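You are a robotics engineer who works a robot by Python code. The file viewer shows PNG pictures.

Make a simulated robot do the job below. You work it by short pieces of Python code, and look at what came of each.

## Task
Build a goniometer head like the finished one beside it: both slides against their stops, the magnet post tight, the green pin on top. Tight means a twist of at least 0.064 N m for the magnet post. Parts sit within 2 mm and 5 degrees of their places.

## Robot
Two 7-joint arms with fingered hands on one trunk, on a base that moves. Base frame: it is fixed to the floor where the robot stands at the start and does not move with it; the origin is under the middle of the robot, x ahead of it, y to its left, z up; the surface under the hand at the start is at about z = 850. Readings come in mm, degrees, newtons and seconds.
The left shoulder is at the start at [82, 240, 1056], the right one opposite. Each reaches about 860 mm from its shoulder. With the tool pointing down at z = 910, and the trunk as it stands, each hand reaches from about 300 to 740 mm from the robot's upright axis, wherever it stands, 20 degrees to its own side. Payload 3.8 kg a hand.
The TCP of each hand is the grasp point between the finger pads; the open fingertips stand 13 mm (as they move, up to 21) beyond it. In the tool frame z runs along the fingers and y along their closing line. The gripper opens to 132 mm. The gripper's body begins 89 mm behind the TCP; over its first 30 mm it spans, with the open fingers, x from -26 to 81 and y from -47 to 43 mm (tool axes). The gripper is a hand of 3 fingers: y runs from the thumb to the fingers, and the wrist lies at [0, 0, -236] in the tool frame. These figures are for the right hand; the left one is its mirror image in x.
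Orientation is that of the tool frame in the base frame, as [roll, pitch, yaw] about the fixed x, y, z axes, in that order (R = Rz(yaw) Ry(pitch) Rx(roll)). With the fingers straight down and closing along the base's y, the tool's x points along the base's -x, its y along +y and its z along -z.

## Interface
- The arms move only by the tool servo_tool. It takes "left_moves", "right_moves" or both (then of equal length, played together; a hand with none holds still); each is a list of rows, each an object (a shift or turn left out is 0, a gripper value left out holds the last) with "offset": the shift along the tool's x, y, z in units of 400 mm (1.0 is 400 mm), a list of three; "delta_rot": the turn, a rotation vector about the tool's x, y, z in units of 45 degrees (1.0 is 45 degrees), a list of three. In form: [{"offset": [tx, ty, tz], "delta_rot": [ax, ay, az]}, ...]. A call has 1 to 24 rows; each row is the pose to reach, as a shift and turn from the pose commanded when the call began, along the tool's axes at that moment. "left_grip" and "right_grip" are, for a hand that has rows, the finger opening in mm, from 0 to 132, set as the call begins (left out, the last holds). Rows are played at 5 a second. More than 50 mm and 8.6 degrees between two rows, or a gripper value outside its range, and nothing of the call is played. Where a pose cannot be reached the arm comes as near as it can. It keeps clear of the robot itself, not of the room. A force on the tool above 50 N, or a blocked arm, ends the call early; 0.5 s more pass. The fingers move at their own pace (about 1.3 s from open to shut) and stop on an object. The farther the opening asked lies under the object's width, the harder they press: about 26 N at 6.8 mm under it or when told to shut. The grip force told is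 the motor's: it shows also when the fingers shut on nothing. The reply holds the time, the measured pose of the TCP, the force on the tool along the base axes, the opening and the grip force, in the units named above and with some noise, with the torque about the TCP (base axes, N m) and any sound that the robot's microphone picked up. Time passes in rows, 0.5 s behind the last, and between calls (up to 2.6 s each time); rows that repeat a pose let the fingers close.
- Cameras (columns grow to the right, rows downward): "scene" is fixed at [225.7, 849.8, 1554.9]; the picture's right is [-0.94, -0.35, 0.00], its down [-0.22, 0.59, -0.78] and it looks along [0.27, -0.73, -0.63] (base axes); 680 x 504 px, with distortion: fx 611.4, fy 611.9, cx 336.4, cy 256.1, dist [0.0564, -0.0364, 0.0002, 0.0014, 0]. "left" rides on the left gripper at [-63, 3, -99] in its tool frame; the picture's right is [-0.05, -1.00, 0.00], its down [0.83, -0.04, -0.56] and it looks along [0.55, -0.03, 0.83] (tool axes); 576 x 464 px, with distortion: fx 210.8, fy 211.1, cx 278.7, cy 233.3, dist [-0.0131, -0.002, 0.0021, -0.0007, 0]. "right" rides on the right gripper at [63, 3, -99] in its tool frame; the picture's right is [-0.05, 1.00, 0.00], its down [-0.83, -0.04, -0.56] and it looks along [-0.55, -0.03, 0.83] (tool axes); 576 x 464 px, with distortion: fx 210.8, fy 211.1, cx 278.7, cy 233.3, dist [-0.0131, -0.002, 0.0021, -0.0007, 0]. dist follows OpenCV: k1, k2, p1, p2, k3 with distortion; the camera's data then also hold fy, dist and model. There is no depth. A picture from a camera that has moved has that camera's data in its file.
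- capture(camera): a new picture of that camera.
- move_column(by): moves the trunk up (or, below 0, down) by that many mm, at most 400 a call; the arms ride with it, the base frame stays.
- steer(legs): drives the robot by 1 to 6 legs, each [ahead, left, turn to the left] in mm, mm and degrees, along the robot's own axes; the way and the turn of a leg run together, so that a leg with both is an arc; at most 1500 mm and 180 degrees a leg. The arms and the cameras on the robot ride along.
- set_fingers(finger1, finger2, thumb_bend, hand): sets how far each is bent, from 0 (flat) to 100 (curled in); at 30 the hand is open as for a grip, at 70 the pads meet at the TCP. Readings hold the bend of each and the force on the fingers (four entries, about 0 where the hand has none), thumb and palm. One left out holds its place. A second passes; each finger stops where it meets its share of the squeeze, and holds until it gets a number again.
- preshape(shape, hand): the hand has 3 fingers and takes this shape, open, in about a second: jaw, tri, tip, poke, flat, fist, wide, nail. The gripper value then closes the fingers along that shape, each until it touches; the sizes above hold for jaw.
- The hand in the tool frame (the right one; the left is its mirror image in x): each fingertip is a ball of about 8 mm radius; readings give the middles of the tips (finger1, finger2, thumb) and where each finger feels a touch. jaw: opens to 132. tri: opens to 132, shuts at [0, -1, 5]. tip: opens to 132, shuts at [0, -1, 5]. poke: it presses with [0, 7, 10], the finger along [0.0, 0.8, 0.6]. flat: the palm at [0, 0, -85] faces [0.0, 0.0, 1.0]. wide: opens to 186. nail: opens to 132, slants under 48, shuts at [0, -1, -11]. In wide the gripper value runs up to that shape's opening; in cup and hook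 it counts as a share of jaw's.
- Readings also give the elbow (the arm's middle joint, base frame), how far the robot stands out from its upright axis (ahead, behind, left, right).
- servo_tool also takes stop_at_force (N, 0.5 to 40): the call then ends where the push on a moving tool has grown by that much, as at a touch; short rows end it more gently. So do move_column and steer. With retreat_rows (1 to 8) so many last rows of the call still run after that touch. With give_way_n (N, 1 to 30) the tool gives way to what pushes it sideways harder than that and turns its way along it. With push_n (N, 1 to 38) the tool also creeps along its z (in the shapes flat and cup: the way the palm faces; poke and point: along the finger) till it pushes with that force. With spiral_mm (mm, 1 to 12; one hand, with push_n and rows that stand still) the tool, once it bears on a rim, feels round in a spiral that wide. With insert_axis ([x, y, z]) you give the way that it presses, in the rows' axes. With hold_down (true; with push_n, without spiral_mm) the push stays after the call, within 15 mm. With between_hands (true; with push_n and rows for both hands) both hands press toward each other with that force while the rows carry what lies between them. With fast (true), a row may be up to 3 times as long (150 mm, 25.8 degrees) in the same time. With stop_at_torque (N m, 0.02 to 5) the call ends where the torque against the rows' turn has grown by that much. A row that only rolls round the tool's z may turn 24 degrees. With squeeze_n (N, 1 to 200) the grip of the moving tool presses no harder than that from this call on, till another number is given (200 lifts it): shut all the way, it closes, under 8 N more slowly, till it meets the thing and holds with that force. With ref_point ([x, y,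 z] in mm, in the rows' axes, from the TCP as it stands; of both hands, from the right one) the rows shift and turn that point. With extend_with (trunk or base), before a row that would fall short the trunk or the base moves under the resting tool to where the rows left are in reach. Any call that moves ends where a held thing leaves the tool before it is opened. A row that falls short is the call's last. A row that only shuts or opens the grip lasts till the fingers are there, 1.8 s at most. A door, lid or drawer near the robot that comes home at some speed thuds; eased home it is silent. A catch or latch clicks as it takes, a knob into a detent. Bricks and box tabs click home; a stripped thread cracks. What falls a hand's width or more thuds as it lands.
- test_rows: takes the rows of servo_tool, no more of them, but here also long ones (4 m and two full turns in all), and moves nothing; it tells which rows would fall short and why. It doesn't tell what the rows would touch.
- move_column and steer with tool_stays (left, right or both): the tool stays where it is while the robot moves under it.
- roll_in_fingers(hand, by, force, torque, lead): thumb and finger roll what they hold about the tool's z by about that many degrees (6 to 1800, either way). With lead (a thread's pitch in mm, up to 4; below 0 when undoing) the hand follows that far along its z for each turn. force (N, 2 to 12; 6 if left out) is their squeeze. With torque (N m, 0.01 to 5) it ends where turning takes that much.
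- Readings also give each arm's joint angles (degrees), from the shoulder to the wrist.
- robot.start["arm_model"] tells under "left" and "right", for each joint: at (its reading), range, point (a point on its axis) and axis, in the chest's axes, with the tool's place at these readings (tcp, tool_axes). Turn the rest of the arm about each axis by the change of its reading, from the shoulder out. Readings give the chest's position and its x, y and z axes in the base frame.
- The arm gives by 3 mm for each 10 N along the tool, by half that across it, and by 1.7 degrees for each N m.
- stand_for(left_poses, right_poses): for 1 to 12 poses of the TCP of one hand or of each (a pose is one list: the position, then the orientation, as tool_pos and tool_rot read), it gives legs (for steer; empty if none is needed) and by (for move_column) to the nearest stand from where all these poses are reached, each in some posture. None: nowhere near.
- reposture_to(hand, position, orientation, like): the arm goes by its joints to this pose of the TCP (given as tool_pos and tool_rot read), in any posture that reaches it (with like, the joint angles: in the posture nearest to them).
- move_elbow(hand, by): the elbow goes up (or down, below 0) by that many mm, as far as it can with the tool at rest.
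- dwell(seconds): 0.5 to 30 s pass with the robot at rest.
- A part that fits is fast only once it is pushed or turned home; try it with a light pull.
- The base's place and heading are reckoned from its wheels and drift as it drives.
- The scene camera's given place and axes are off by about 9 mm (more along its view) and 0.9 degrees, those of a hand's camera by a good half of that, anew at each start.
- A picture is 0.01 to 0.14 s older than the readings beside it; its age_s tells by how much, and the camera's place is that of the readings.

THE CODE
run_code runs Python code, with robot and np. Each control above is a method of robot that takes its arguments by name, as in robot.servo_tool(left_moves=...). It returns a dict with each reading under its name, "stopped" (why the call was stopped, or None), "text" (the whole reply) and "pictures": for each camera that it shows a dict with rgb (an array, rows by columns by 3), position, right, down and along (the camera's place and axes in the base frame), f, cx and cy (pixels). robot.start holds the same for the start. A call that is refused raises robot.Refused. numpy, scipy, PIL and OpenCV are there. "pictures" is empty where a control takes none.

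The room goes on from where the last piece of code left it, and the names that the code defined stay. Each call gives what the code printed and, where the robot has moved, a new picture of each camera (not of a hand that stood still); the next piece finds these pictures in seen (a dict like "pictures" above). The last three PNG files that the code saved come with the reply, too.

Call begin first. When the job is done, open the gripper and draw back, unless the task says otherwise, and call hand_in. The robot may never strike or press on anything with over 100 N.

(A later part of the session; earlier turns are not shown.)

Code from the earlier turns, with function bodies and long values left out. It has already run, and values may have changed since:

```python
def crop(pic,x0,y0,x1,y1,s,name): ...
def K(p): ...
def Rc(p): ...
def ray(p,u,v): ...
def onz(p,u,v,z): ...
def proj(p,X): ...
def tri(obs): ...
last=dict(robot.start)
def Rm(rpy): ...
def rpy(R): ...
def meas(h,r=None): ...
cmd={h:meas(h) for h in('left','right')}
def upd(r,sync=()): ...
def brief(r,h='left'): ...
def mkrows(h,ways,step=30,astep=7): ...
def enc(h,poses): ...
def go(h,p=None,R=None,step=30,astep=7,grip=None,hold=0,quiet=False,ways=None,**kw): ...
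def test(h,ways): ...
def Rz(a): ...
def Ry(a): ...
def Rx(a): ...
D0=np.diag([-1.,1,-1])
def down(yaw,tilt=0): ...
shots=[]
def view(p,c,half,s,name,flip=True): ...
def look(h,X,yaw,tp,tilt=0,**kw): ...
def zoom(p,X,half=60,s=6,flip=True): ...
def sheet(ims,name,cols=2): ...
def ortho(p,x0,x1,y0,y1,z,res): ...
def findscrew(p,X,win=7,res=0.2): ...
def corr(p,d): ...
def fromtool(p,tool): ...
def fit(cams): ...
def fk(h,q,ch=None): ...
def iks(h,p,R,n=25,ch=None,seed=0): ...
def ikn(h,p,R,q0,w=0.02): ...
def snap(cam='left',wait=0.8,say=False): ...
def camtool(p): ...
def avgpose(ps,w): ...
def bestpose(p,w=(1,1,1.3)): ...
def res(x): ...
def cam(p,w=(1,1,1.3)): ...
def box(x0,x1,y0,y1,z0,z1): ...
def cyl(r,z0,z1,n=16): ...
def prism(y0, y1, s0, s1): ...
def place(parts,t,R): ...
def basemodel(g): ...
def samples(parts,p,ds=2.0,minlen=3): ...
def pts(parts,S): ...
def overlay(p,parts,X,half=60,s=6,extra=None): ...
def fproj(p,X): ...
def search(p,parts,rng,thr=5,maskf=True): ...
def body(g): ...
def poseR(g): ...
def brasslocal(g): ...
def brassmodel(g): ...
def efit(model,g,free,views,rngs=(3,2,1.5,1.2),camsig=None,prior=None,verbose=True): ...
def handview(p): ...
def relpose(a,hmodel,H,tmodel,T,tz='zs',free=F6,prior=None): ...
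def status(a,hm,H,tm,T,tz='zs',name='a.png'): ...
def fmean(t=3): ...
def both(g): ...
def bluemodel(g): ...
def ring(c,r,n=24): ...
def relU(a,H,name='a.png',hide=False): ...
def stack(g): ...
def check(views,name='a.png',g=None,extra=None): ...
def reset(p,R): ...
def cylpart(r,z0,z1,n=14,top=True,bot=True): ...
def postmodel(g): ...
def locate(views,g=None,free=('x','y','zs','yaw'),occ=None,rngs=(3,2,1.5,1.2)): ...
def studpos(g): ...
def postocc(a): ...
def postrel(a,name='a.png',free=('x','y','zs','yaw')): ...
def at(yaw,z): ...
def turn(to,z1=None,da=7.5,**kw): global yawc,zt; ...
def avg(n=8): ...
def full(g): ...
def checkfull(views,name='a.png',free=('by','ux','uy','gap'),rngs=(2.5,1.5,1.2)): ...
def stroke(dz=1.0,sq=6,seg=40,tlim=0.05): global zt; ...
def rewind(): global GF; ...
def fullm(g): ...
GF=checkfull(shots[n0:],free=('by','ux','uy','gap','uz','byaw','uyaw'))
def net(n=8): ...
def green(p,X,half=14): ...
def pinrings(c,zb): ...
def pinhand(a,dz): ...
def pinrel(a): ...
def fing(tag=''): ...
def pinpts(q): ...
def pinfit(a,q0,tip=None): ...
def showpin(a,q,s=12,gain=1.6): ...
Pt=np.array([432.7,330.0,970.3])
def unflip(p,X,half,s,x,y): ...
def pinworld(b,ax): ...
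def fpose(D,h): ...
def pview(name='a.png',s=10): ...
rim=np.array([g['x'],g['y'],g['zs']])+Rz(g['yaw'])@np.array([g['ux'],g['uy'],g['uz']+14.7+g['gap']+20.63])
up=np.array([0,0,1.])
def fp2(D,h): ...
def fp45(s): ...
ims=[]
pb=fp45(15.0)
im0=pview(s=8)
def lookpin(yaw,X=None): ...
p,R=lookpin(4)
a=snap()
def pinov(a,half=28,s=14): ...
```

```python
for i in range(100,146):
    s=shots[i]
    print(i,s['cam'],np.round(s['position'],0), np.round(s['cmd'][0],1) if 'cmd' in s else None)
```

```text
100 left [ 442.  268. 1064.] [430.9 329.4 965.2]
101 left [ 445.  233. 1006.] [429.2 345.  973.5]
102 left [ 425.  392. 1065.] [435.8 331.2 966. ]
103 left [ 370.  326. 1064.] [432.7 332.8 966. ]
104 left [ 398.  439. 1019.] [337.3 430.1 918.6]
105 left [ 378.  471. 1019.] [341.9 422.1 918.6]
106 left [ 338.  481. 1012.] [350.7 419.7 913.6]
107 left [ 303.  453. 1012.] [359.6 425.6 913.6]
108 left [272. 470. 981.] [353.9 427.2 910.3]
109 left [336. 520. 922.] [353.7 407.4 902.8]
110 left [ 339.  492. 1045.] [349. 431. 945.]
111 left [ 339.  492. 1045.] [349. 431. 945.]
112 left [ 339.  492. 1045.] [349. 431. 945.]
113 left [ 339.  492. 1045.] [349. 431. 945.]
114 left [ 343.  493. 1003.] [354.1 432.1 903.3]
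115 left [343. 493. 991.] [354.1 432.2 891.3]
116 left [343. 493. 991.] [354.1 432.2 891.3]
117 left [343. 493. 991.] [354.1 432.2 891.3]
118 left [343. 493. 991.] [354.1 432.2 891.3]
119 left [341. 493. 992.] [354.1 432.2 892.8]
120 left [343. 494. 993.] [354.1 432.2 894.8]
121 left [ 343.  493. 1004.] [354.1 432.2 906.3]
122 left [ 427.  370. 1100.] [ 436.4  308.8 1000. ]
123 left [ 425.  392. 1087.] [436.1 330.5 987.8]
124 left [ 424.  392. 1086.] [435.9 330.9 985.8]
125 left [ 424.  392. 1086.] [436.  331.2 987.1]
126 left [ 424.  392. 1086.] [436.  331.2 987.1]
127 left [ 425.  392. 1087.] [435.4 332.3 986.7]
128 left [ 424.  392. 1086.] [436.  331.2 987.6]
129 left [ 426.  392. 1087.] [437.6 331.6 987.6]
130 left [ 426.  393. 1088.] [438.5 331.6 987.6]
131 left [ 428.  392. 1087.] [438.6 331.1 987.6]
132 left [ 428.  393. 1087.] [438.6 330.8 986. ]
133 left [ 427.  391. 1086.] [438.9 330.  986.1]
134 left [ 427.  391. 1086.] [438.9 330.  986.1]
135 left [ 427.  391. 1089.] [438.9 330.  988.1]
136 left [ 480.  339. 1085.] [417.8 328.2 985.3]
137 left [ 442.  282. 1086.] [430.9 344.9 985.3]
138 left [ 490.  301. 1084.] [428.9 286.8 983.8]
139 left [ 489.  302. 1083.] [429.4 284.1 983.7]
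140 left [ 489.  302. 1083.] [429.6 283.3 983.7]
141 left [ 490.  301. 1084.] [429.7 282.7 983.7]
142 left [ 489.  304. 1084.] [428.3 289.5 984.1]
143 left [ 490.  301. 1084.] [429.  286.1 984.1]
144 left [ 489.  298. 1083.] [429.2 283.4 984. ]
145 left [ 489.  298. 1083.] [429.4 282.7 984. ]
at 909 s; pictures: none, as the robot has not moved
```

```python
ims=[zoom(cam(shots[i]),rim,24,12) for i in [99,100,101,102,103,122]]
sheet(ims,'a.png',3)
Hd=np.array([350.8,431,882])
ims=[zoom(cam(shots[i]),Hd,26,11) for i in [106,108,109,121]]+[zoom(cam(shots[i]),rim+[0,0,5],26,11) for i in [136,137]]
sheet(ims,'b.png',3)
```

```text
at 909 s; pictures: a.png, b.png
```

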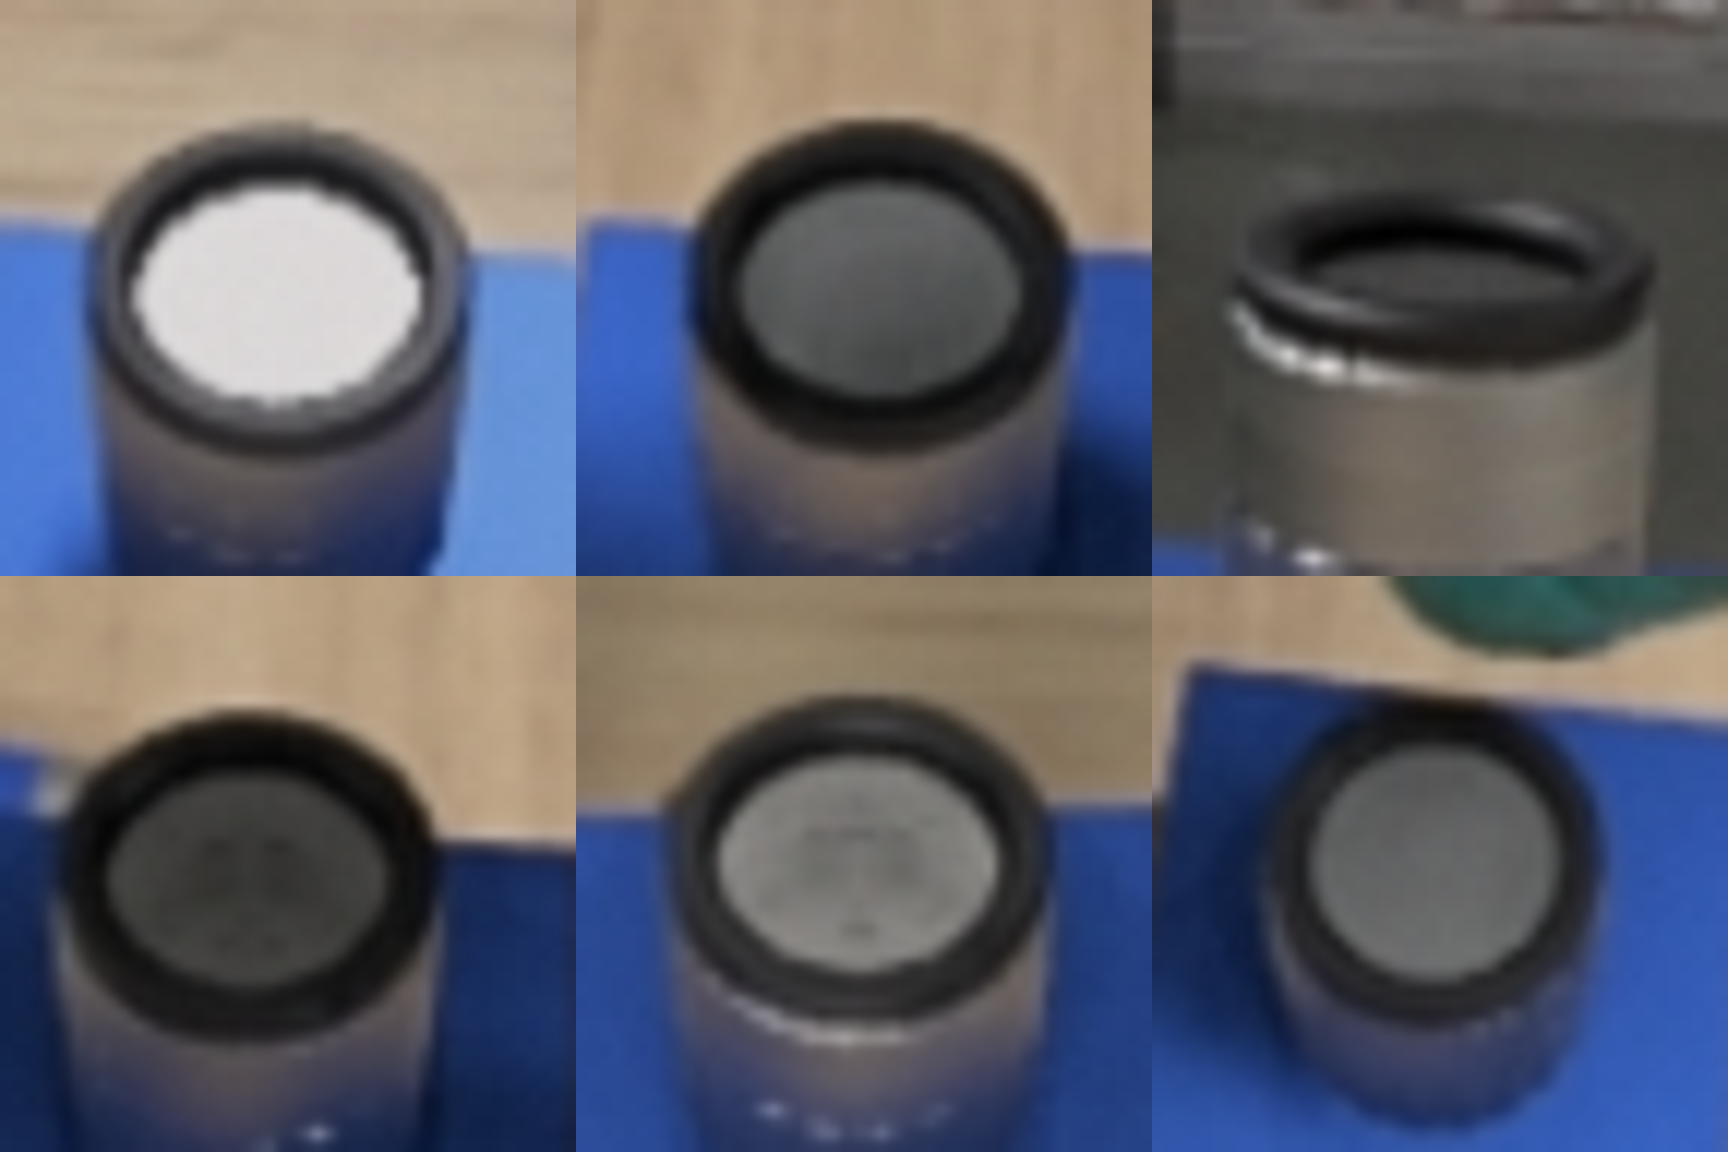

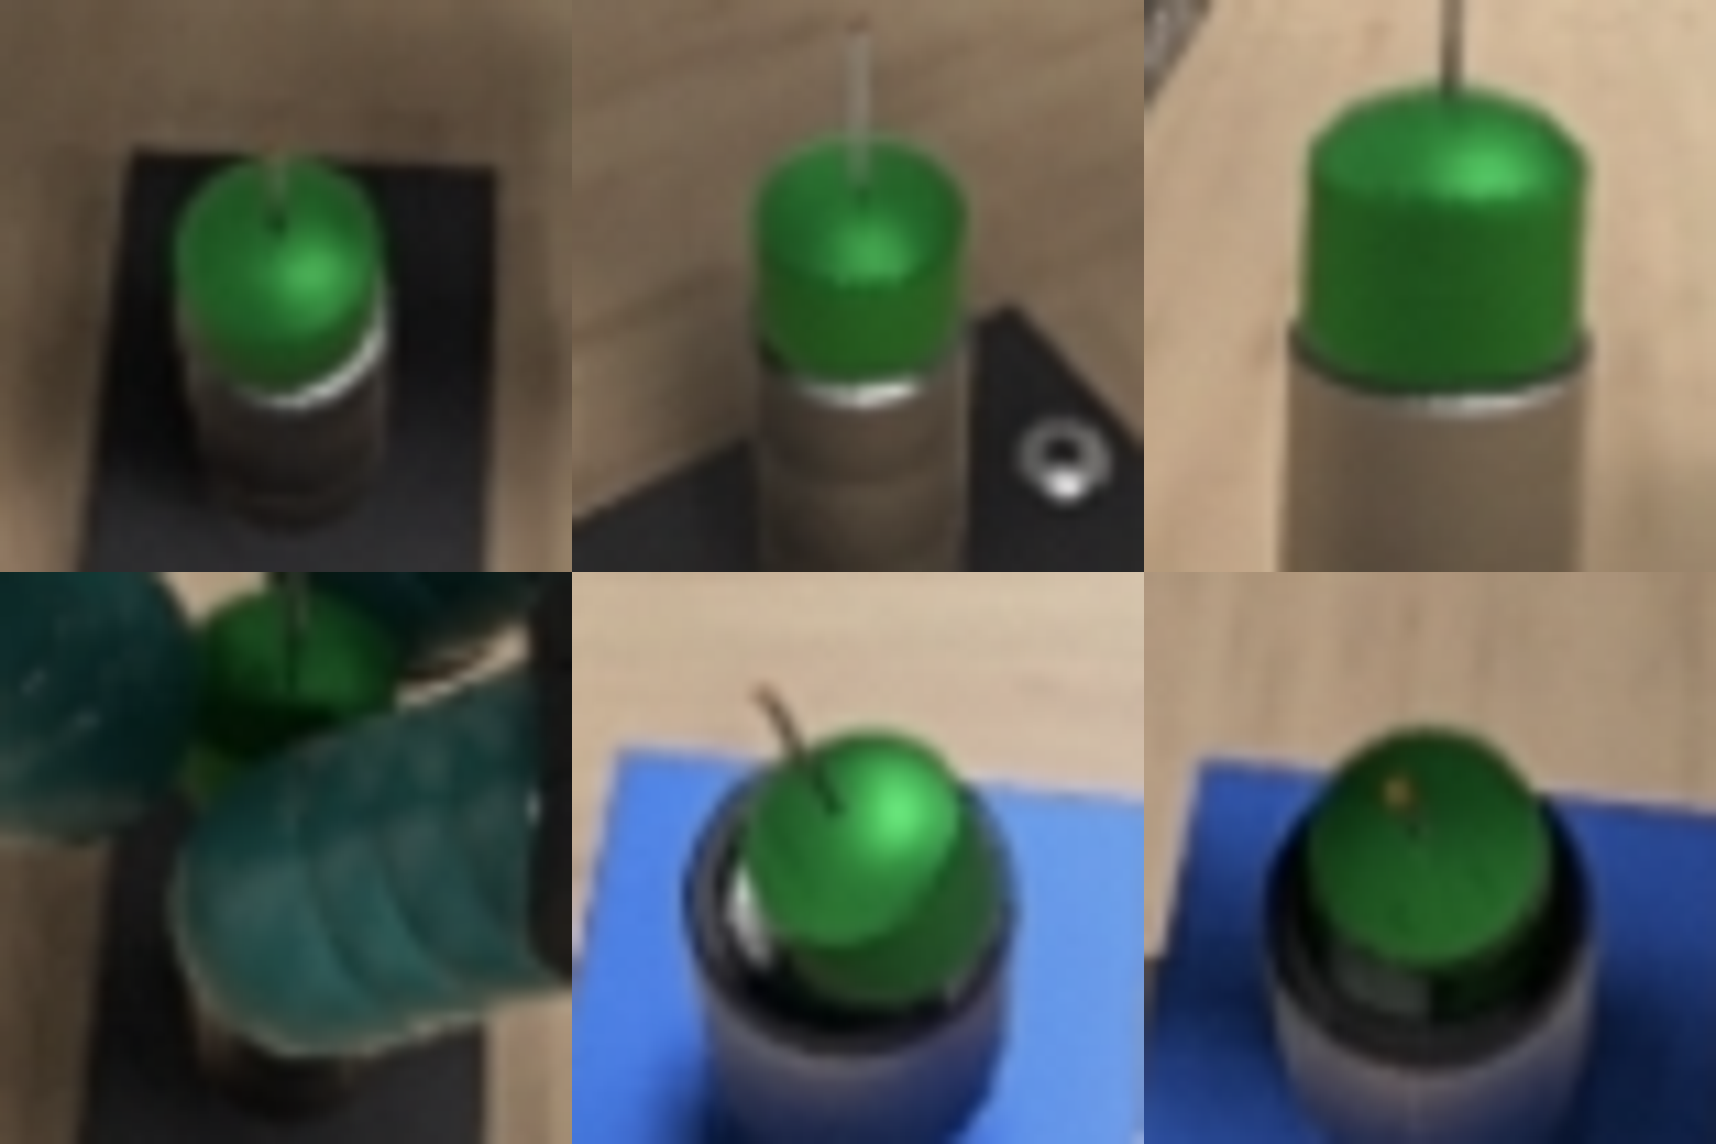

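```python
R149=shots[149]['cmd'][1]; print(R149, R149.T@(rim-shots[149]['cmd'][0]))
R109=shots[109]['cmd'][1]; print(R109, R109.T@(np.array([350.8,431,884])-shots[109]['cmd'][0]))
for t in (-40,40): print(t,down(182,t)[:,2], down(182,t)@np.array([-63,3,-99]))
```

```text
[[-0.09  0.99 -0.08]
 [ 0.74  0.12  0.66]
 [ 0.67 -0.   -0.74]] [-24.95   1.4    4.59]
[[ 0.08 -0.99  0.09]
 [-0.66 -0.12 -0.74]
 [ 0.74 -0.   -0.67]] [-29.89   0.03  -5.12]
-40 [-0.64 -0.02 -0.77] [ 15.47  -2.46 116.33]
40 [ 0.64  0.02 -0.77] [-111.72   -6.9    35.34]
at 909 s; pictures: none, as the robot has not moved
```

```python
go('left',cmd['left'][0]+[0,0,50],quiet=True)
pc=np.array([rim[0],rim[1],1040.])
def sidepose(yaw,tilt,tp=(-25,2,4.6),X=None):
    X=rim if X is None else X
    R=down(yaw,tilt); return X-R@np.array(tp),R
p,R=sidepose(182,45); print(p)
test('left',[(pc,down(60)),(pc,down(120)),(pc,down(182)),(p+[0,0,45],R),(p,R)])
p,R=sidepose(4,45); print(p)
test('left',[(p+[0,0,45],R),(p,R)])
```

```text
[446.48 332.2  991.57]
left hand would fall short: row 5, 6 (row 5: joint 6, 7 at its end (1 is at the shoulder); short by 2.0 mm and 6.0 degrees; another posture of the arm reaches the last pose; with extend_with the robot looks for a place from which the rows are in reach)
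left fingertips at the last pose, as now bent (base frame): [[444.0, 269.0, 979.0], [461.0, 270.0, 996.0], [447.0, 396.0, 989.0]]
[417.89 326.69 991.57]
every row is in reach
left fingertips at the last pose, as now bent (base frame): [[418.0, 390.0, 979.0], [401.0, 389.0, 996.0], [419.0, 263.0, 989.0]]
at 910 s; pictures: scene, left
```

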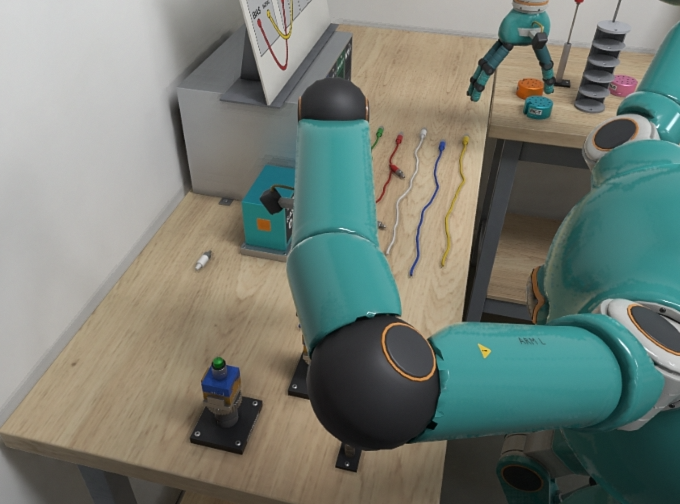

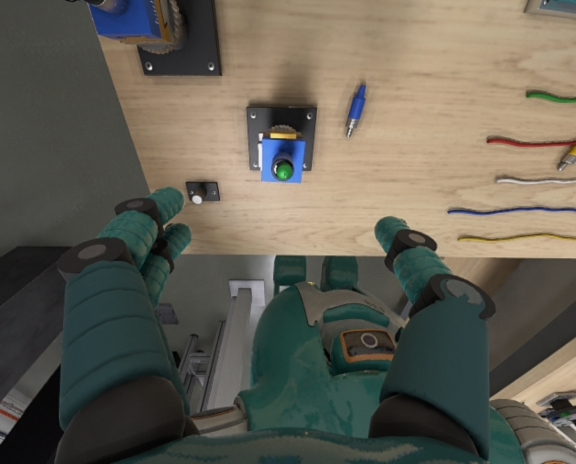

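```python
p,R=sidepose(4,45)
go('left',p+[0,0,45],R,astep=6)
go('left',p,R,step=12)
a=snap(); v=cam(a); print(v['position'])
sheet([zoom(v,rim+[0,0,6],32,14),overlay(v,None,rim+[0,0,6],32,14,extra=np.vstack([ring(rim,9,16),pinworld(rim+[0,0,-2.1],up)]))],'a.png',2)
```

```text
t 911.9 stop None pos [417.2, 326.8, 1038.0] rot [-180.0, -45.1, -175.9] F [1.0, -0.3, 0.4] T [-0.02, -0.02, 0.02] open 107.6 gf 0.0 q [140.8, 62.2, -105.8, 80.4, -28.2, 115.2, -38.4]
   > left joints allow a turn about the tool's z of: [130.0, -230.0]
t 913.1 stop None pos [418.7, 326.9, 991.6] rot [-180.0, -45.1, -175.9] F [0.8, -0.8, 0.0] T [0.0, 0.01, 0.01] open 107.6 gf 0.1 q [136.2, 62.2, -105.6, 83.1, -31.4, 110.3, -39.7]
   > left joints allow a turn about the tool's z of: [140.0, -230.0]
shot 166 [418.6 326.8 991.9] err [0.71 0.11 0.33] mount [-62.64   2.67 -98.28] [-25.87  27.27 -89.95]
[ 533.88  340.02 1015.87]
at 914 s; pictures: scene, left, a.png
```

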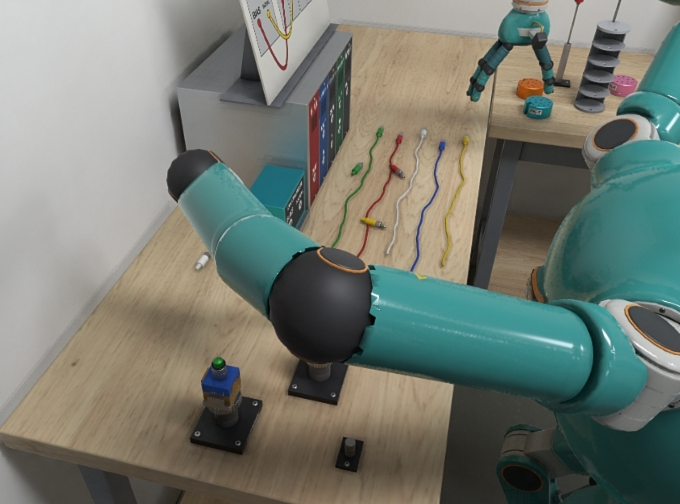

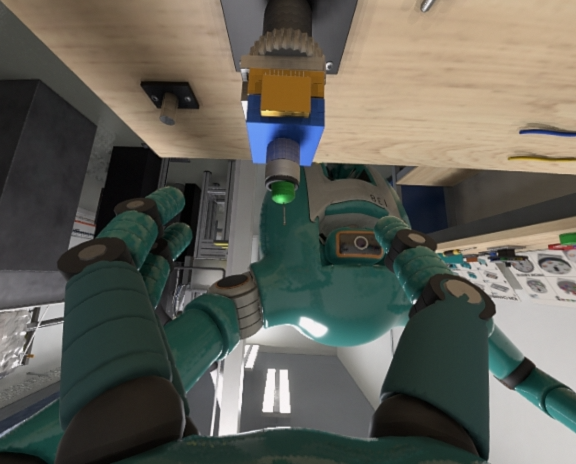

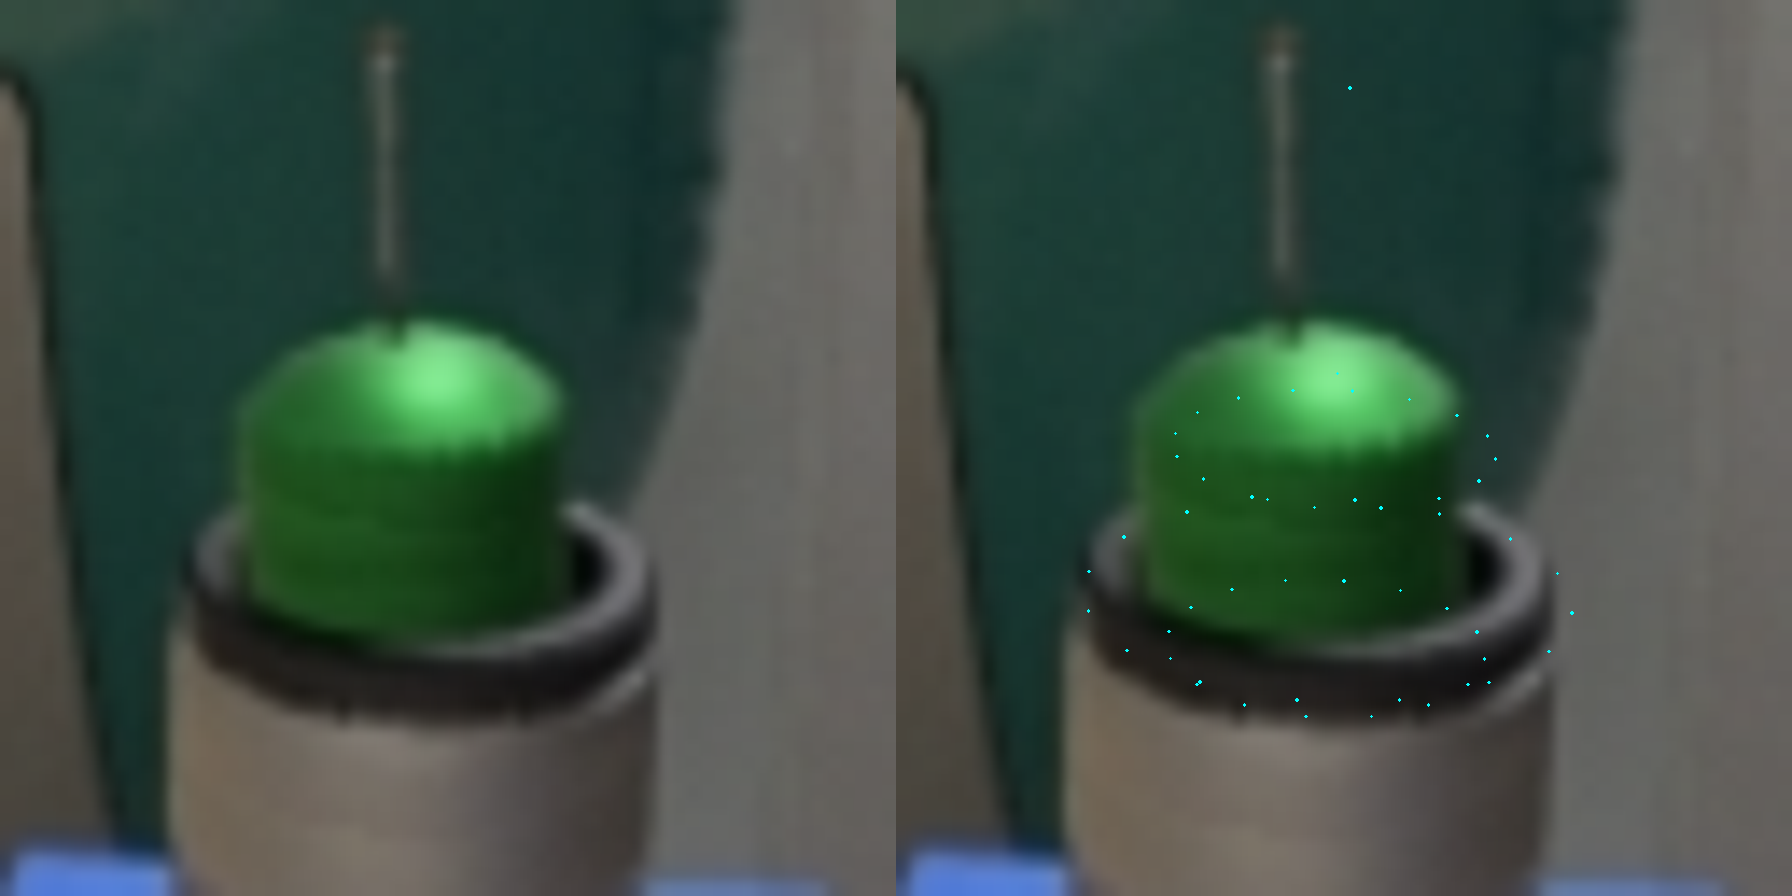

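```python
go('left',cmd['left'][0]+[0,0,45],quiet=True,step=15)
go('left',np.array([rim[0],rim[1]+10,1035.]),down(0),astep=6,grip=70,hold=4)
T=[]
for i in range(6):
    r=upd(robot.dwell(seconds=0.5)); T.append(r['left_fingertips'])
T=np.array(T); print(T.mean(0),T.std(0),last['left_opening'])
a=snap()
th=D0@T.mean(0)[2]; print('thumb level frame',th)
tp,tR=bestpose(a); v=cam(a)
ex=[]
for t_ in T.mean(0):
    c=tp+tR@t_; d=c-v['position']; d/=np.linalg.norm(d); e1=np.cross(d,[0,1,0]); e1/=np.linalg.norm(e1); e2=np.cross(d,e1)
    ex+= [c+8*(np.cos(t)*e1+np.sin(t)*e2) for t in np.arange(24)*np.pi/12]
overlay(v,None,tp,110,5,extra=np.array(ex)).save('a.png')
```

```text
t 917.3 stop None pos [432.6, 340.5, 1034.4] rot [179.9, 0.1, 179.9] F [0.1, -0.2, 0.3] T [0.0, 0.03, -0.02] open 70.3 gf 0.0 q [151.5, 79.6, -97.6, 112.4, -58.2, 92.0, -29.0]
   > left joints allow a turn about the tool's z of: [150.0, -200.0]
[[-12.1  43.    5.2]
 [ 12.1  43.2   5.1]
 [  0.  -44.1   4.1]] [[0. 0. 0.]
 [0. 0. 0.]
 [0. 0. 0.]] 70.3
shot 167 [ 432.6  340.4 1034.4] err [ 0.46  0.71 -0.6 ] mount [-62.47   2.38 -99.89] [-25.98  27.32 -90.02]
thumb level frame [  0.  -44.1  -4.1]
at 921 s; pictures: scene, left, a.png
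```

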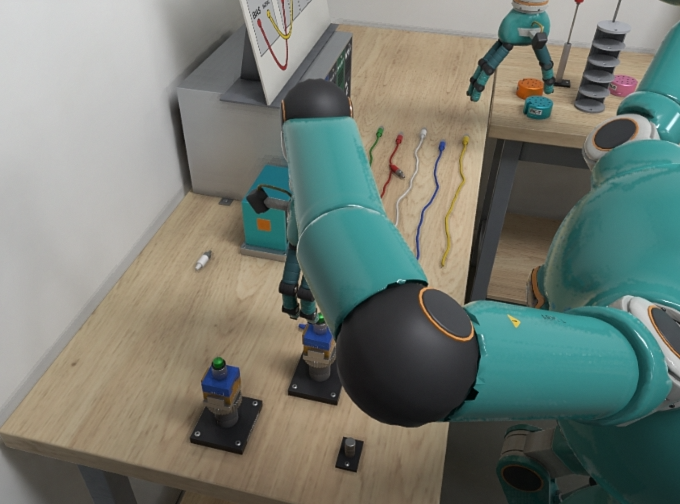

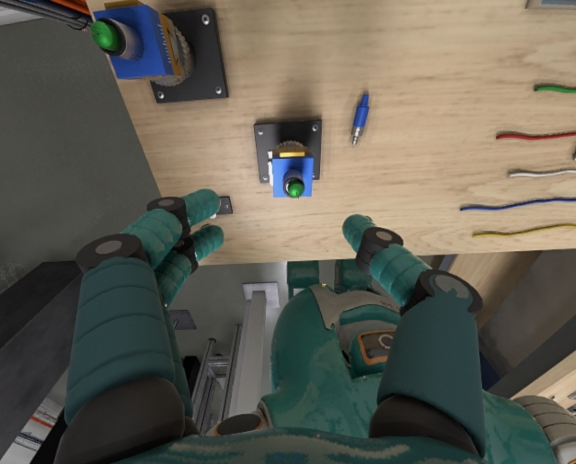

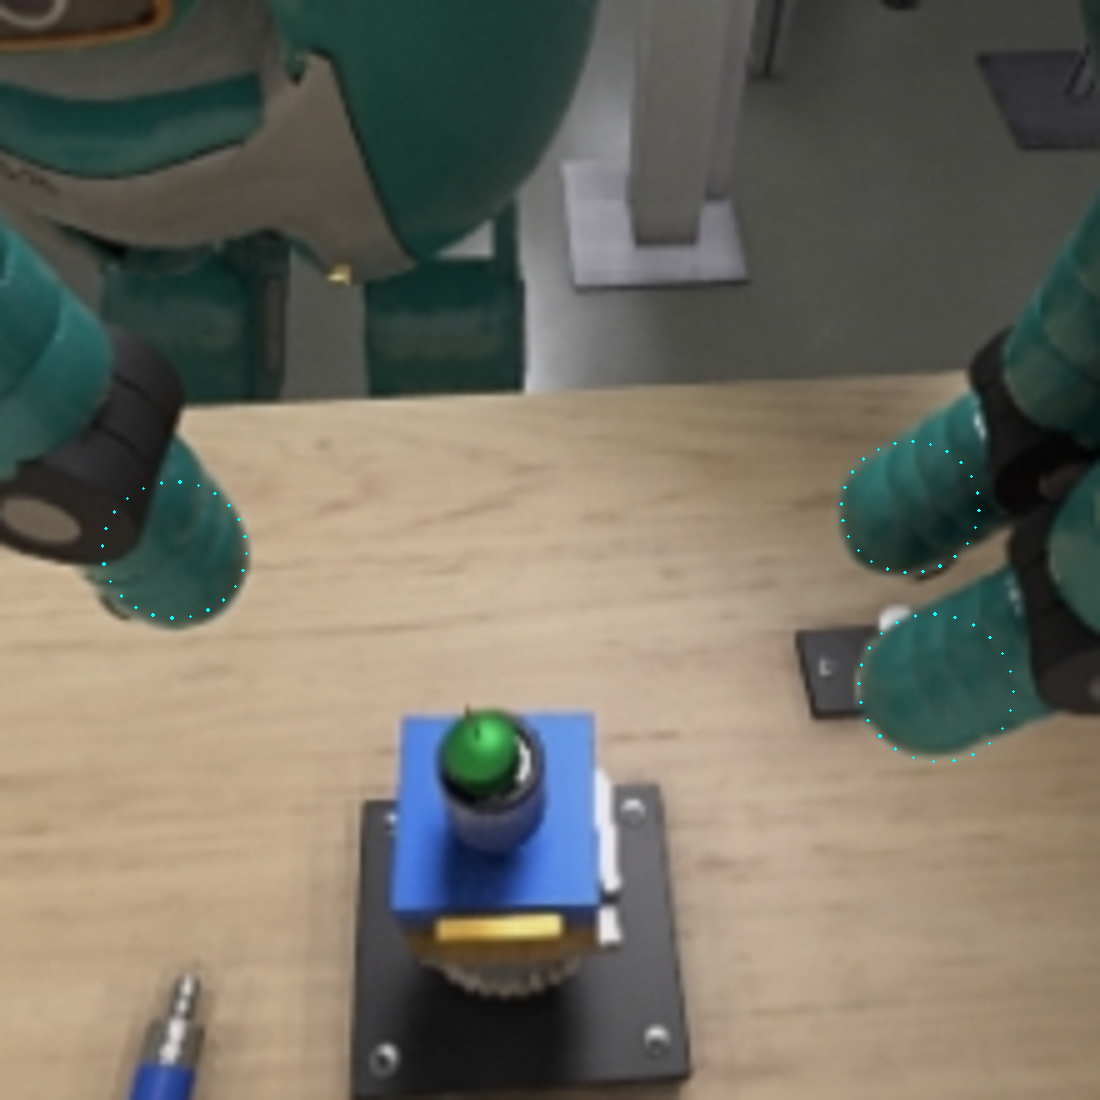

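```python
def tpose(D,h,dx=0): return rim+np.array([dx,-D,h])-th
def tview(s=9,half=32):
    a=snap(wait=0.6); v=cam(a)
    g,dd=efit(lambda g:full(g)+[(cyl(7.5,0,11)+Pt,[])],GF,['x','y','zs','by'],[v],rngs=(2.5,1.5,1.2),prior={'zs':(919,.4),'by':(-.2,.5)},verbose=False)
    r_=np.array([g['x'],g['y'],g['zs']])+Rz(g['yaw'])@np.array([g['ux'],g['uy'],g['uz']+14.7+g['gap']+20.63])
    r_=r_+Rz(g['yaw'])@np.array([0,0,0])
    tp,tR=bestpose(a); c=tp+tR@D0.T@th; print('ball rel rim',c-r_,'by',round(g['by'],2),'ff',last['left_finger forces'],last.get('left_touch'))
    return overlay(v,None,r_+[0,-3,6],half,s,extra=np.vstack([ring(r_,9,16),pinworld(r_+[0,0,-1.5],up)[-2:]]))
go('left',tpose(28,45),quiet=True,step=15)
go('left',tpose(24,9),quiet=True,step=8)
go('left',tpose(19,8.7),quiet=True,step=1.5,hold=1)
ims=[tview()]
go('left',tpose(16.5,8.7),quiet=True,step=0.8,hold=1)
ims.append(tview())
sheet(ims,'a.png',2)
```

```text
shot 168 [431.4 354.6 983.6] err [-0.74 -0.19  0.16] mount [-63.77   2.18 -99.29] [-25.94  27.43 -89.94]
ball rel rim [ -0.47 -19.46   8.45] by -0.7 ff [0.0, 0.0, 0.0, 0.0, 0.0, 0.1] [[-10.1, 54.1, 7.6], None, None]
shot 169 [432.  357.4 983.8] err [-0.14  0.11  0.36] mount [-62.77   2.48 -98.59] [-25.97  27.36 -90.  ]
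ball rel rim [ -0.7  -16.04   8.28] by -0.27 ff [0.1, 0.1, 0.0, 0.0, 0.1, 0.0] [[-10.1, 54.1, 7.6], None, None]
at 927 s; pictures: scene, left, a.png
```

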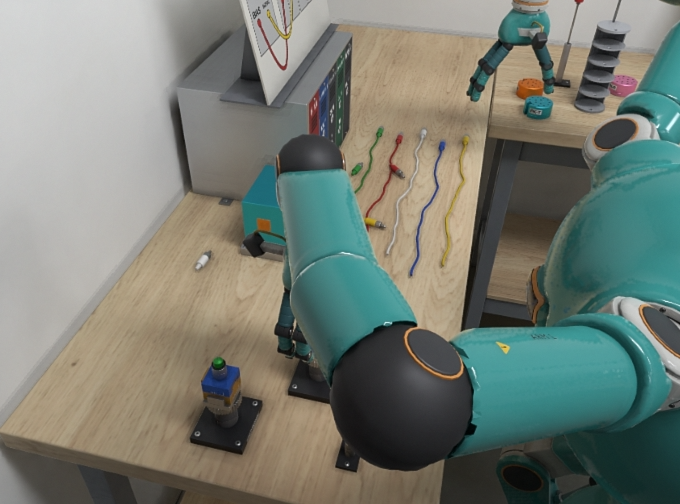

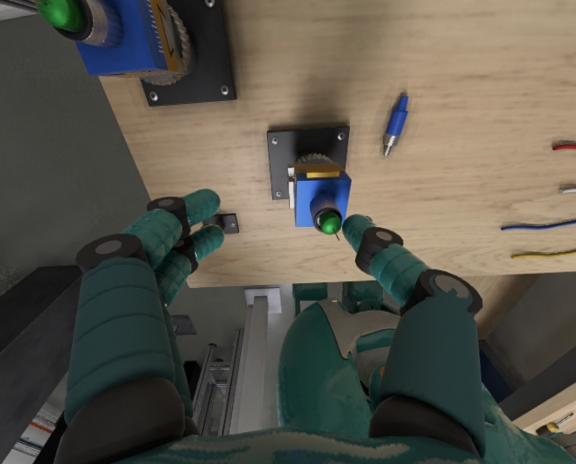

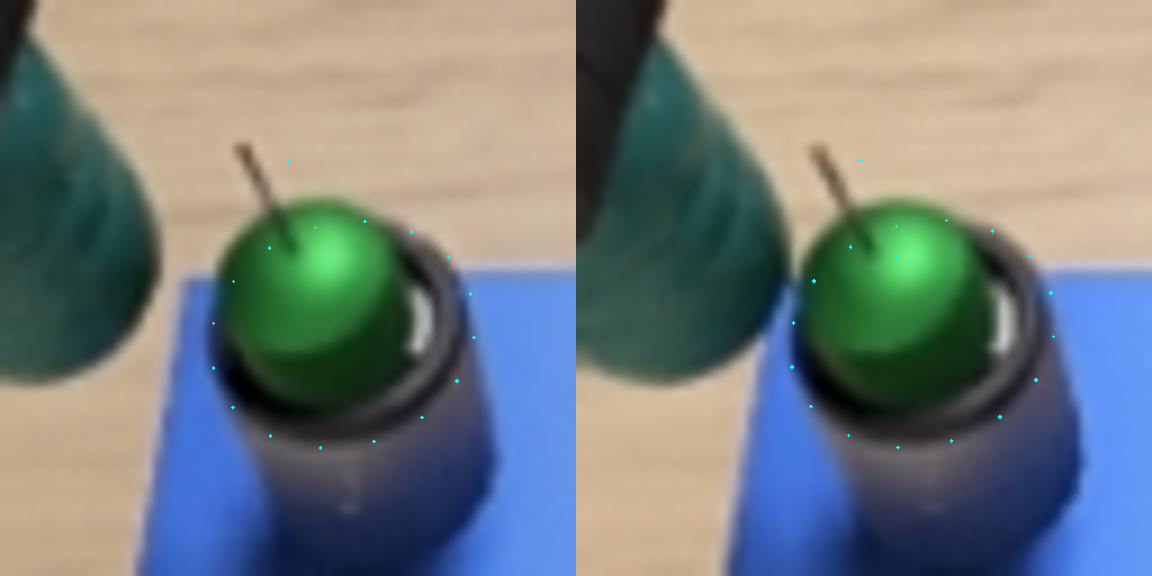

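```python
ims=[]
for D in [15.9,15.4,14.9]:
    go('left',tpose(D,8.7,0.3),quiet=True,step=0.3,hold=1)
    ims.append(tview())
sheet(ims,'a.png',3)
```

```text
shot 170 [433.3 358.2 983.7] err [0.86 0.31 0.26] mount [-62.77   1.78 -99.19] [-25.95  27.24 -90.02]
ball rel rim [  0.11 -15.75   8.27] by -0.21 ff [0.0, 0.1, 0.1, 0.0, 0.0, 0.0] [[-10.1, 54.1, 7.6], None, None]
shot 171 [433.3 358.2 983.8] err [ 0.86 -0.19  0.36] mount [-62.77   1.78 -99.09] [-25.95  27.24 -90.02]
ball rel rim [  0.1  -15.76   8.27] by -0.22 ff [0.0, 0.0, 0.0, 0.0, 0.1, 0.0] [[-10.1, 54.1, 7.6], None, None]
shot 172 [433.1 358.9 983.5] err [0.66 0.01 0.06] mount [ -62.37    2.88 -100.29] [-25.93  27.3  -90.04]
ball rel rim [ -0.05 -14.95   8.53] by -0.06 ff [0.0, 0.0, 0.1, 0.0, 0.3, 0.0] [[-10.1, 54.1, 7.6], None, None]
at 931 s; pictures: scene, a.png
```

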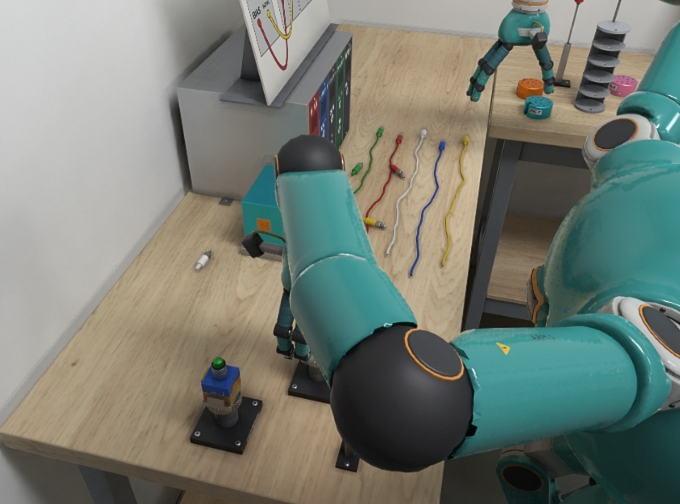

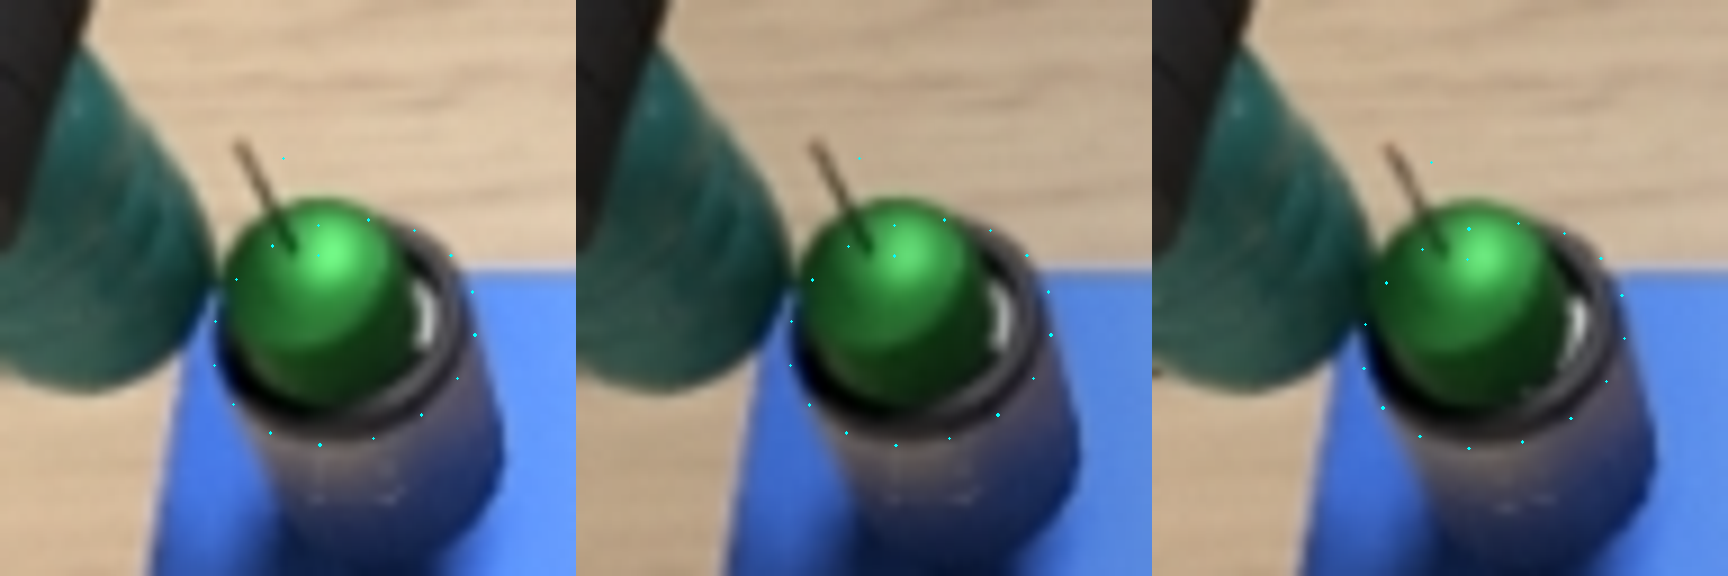

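```python
ims=[]
for D in [14.4,13.9,13.4]:
    go('left',tpose(D,8.7,0.3),quiet=True,step=0.3,hold=1)
    ims.append(tview())
sheet(ims,'a.png',3)
```

```text
shot 173 [432.8 359.2 983.6] err [ 0.36 -0.19  0.16] mount [-61.47   2.38 -97.89] [-26.    27.42 -89.91]
ball rel rim [ -0.43 -14.25   8.24] by -0.1 ff [0.0, 0.0, 0.0, 0.0, 0.5, 0.1] [None, None, [-0.1, -35.6, 6.4]]
shot 174 [432.8 359.1 983.7] err [ 0.36 -0.79  0.26] mount [-61.47   2.48 -97.79] [-25.99  27.42 -89.9 ]
ball rel rim [ -0.55 -14.31   8.3 ] by -0.14 ff [0.0, 0.0, 0.0, 0.0, 0.6, 0.0] [None, None, [-0.4, -35.9, 7.2]]
shot 175 [432.5 360.9 983.7] err [0.06 0.51 0.26] mount [-61.37   1.98 -98.79] [-25.89  27.38 -90.01]
ball rel rim [ -0.83 -13.45   8.36] by -0.44 ff [0.1, 0.0, 0.0, 0.1, 0.3, 0.0] [None, None, [-0.1, -35.9, 6.0]]
at 935 s; pictures: scene, a.png
```

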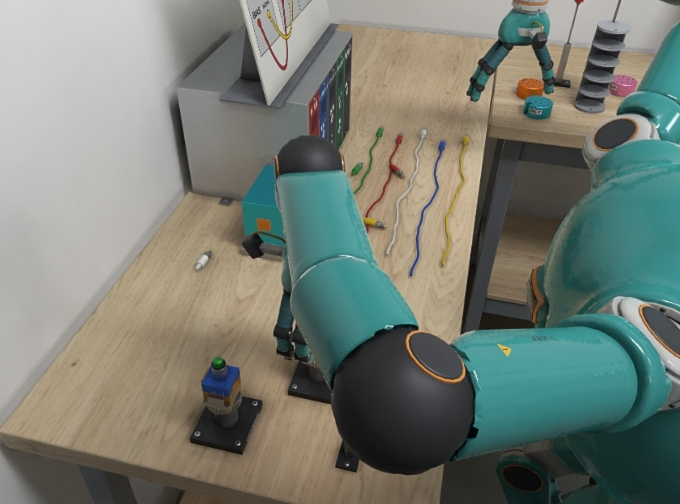

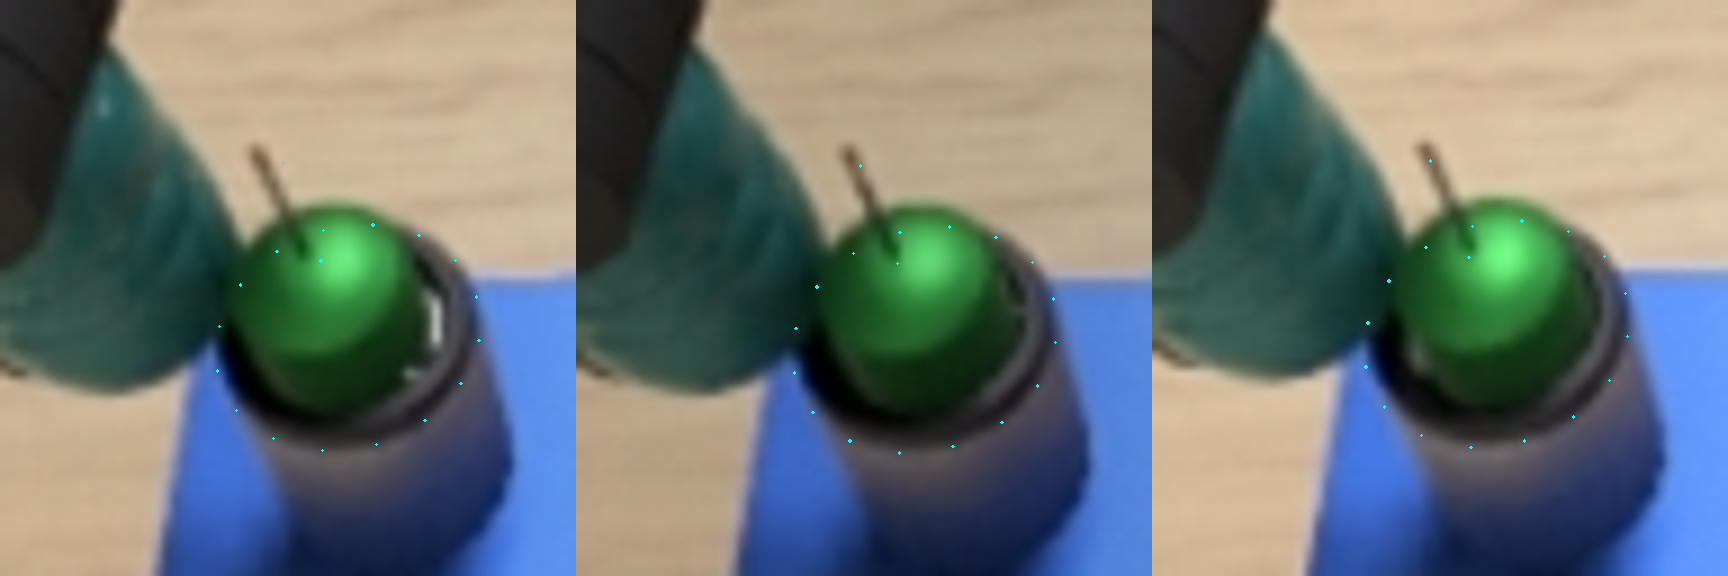

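```python
go('left',tpose(16.5,8.7,0.3),quiet=True,step=0.8)
go('left',tpose(24,9.5,0.3),quiet=True,step=3)
p,R=lookpin(4)
go('left',p,R,quiet=True,step=8)
a=snap()
def pinov(a,half=28,s=14):
    v=cam(a)
    g,dd=efit(lambda g:full(g)+[(cyl(7.5,0,11)+Pt,[])],GF,['x','y','zs','by'],[v],rngs=(2.5,1.5,1.2),prior={'zs':(919,.4),'by':(-.2,.5)},verbose=False)
    r_=np.array([g['x'],g['y'],g['zs']])+Rz(g['yaw'])@np.array([g['ux'],g['uy'],g['uz']+14.7+g['gap']+20.63])
    return overlay(v,None,r_+[0,0,8],half,s,extra=np.vstack([ring(r_,9,16),pinworld(r_+[0,0,-1.0],up)[-2:]]))
sheet([pinov(shots[165]),pinov(a)],'a.png',2)
```

```text
shot 176 [419.2 328.6 985.3] err [-0.39  0.09 -0.04] mount [-62.47   2.35 -98.9 ] [-25.96  27.08 -89.97]
at 939 s; pictures: scene, left, a.png
```

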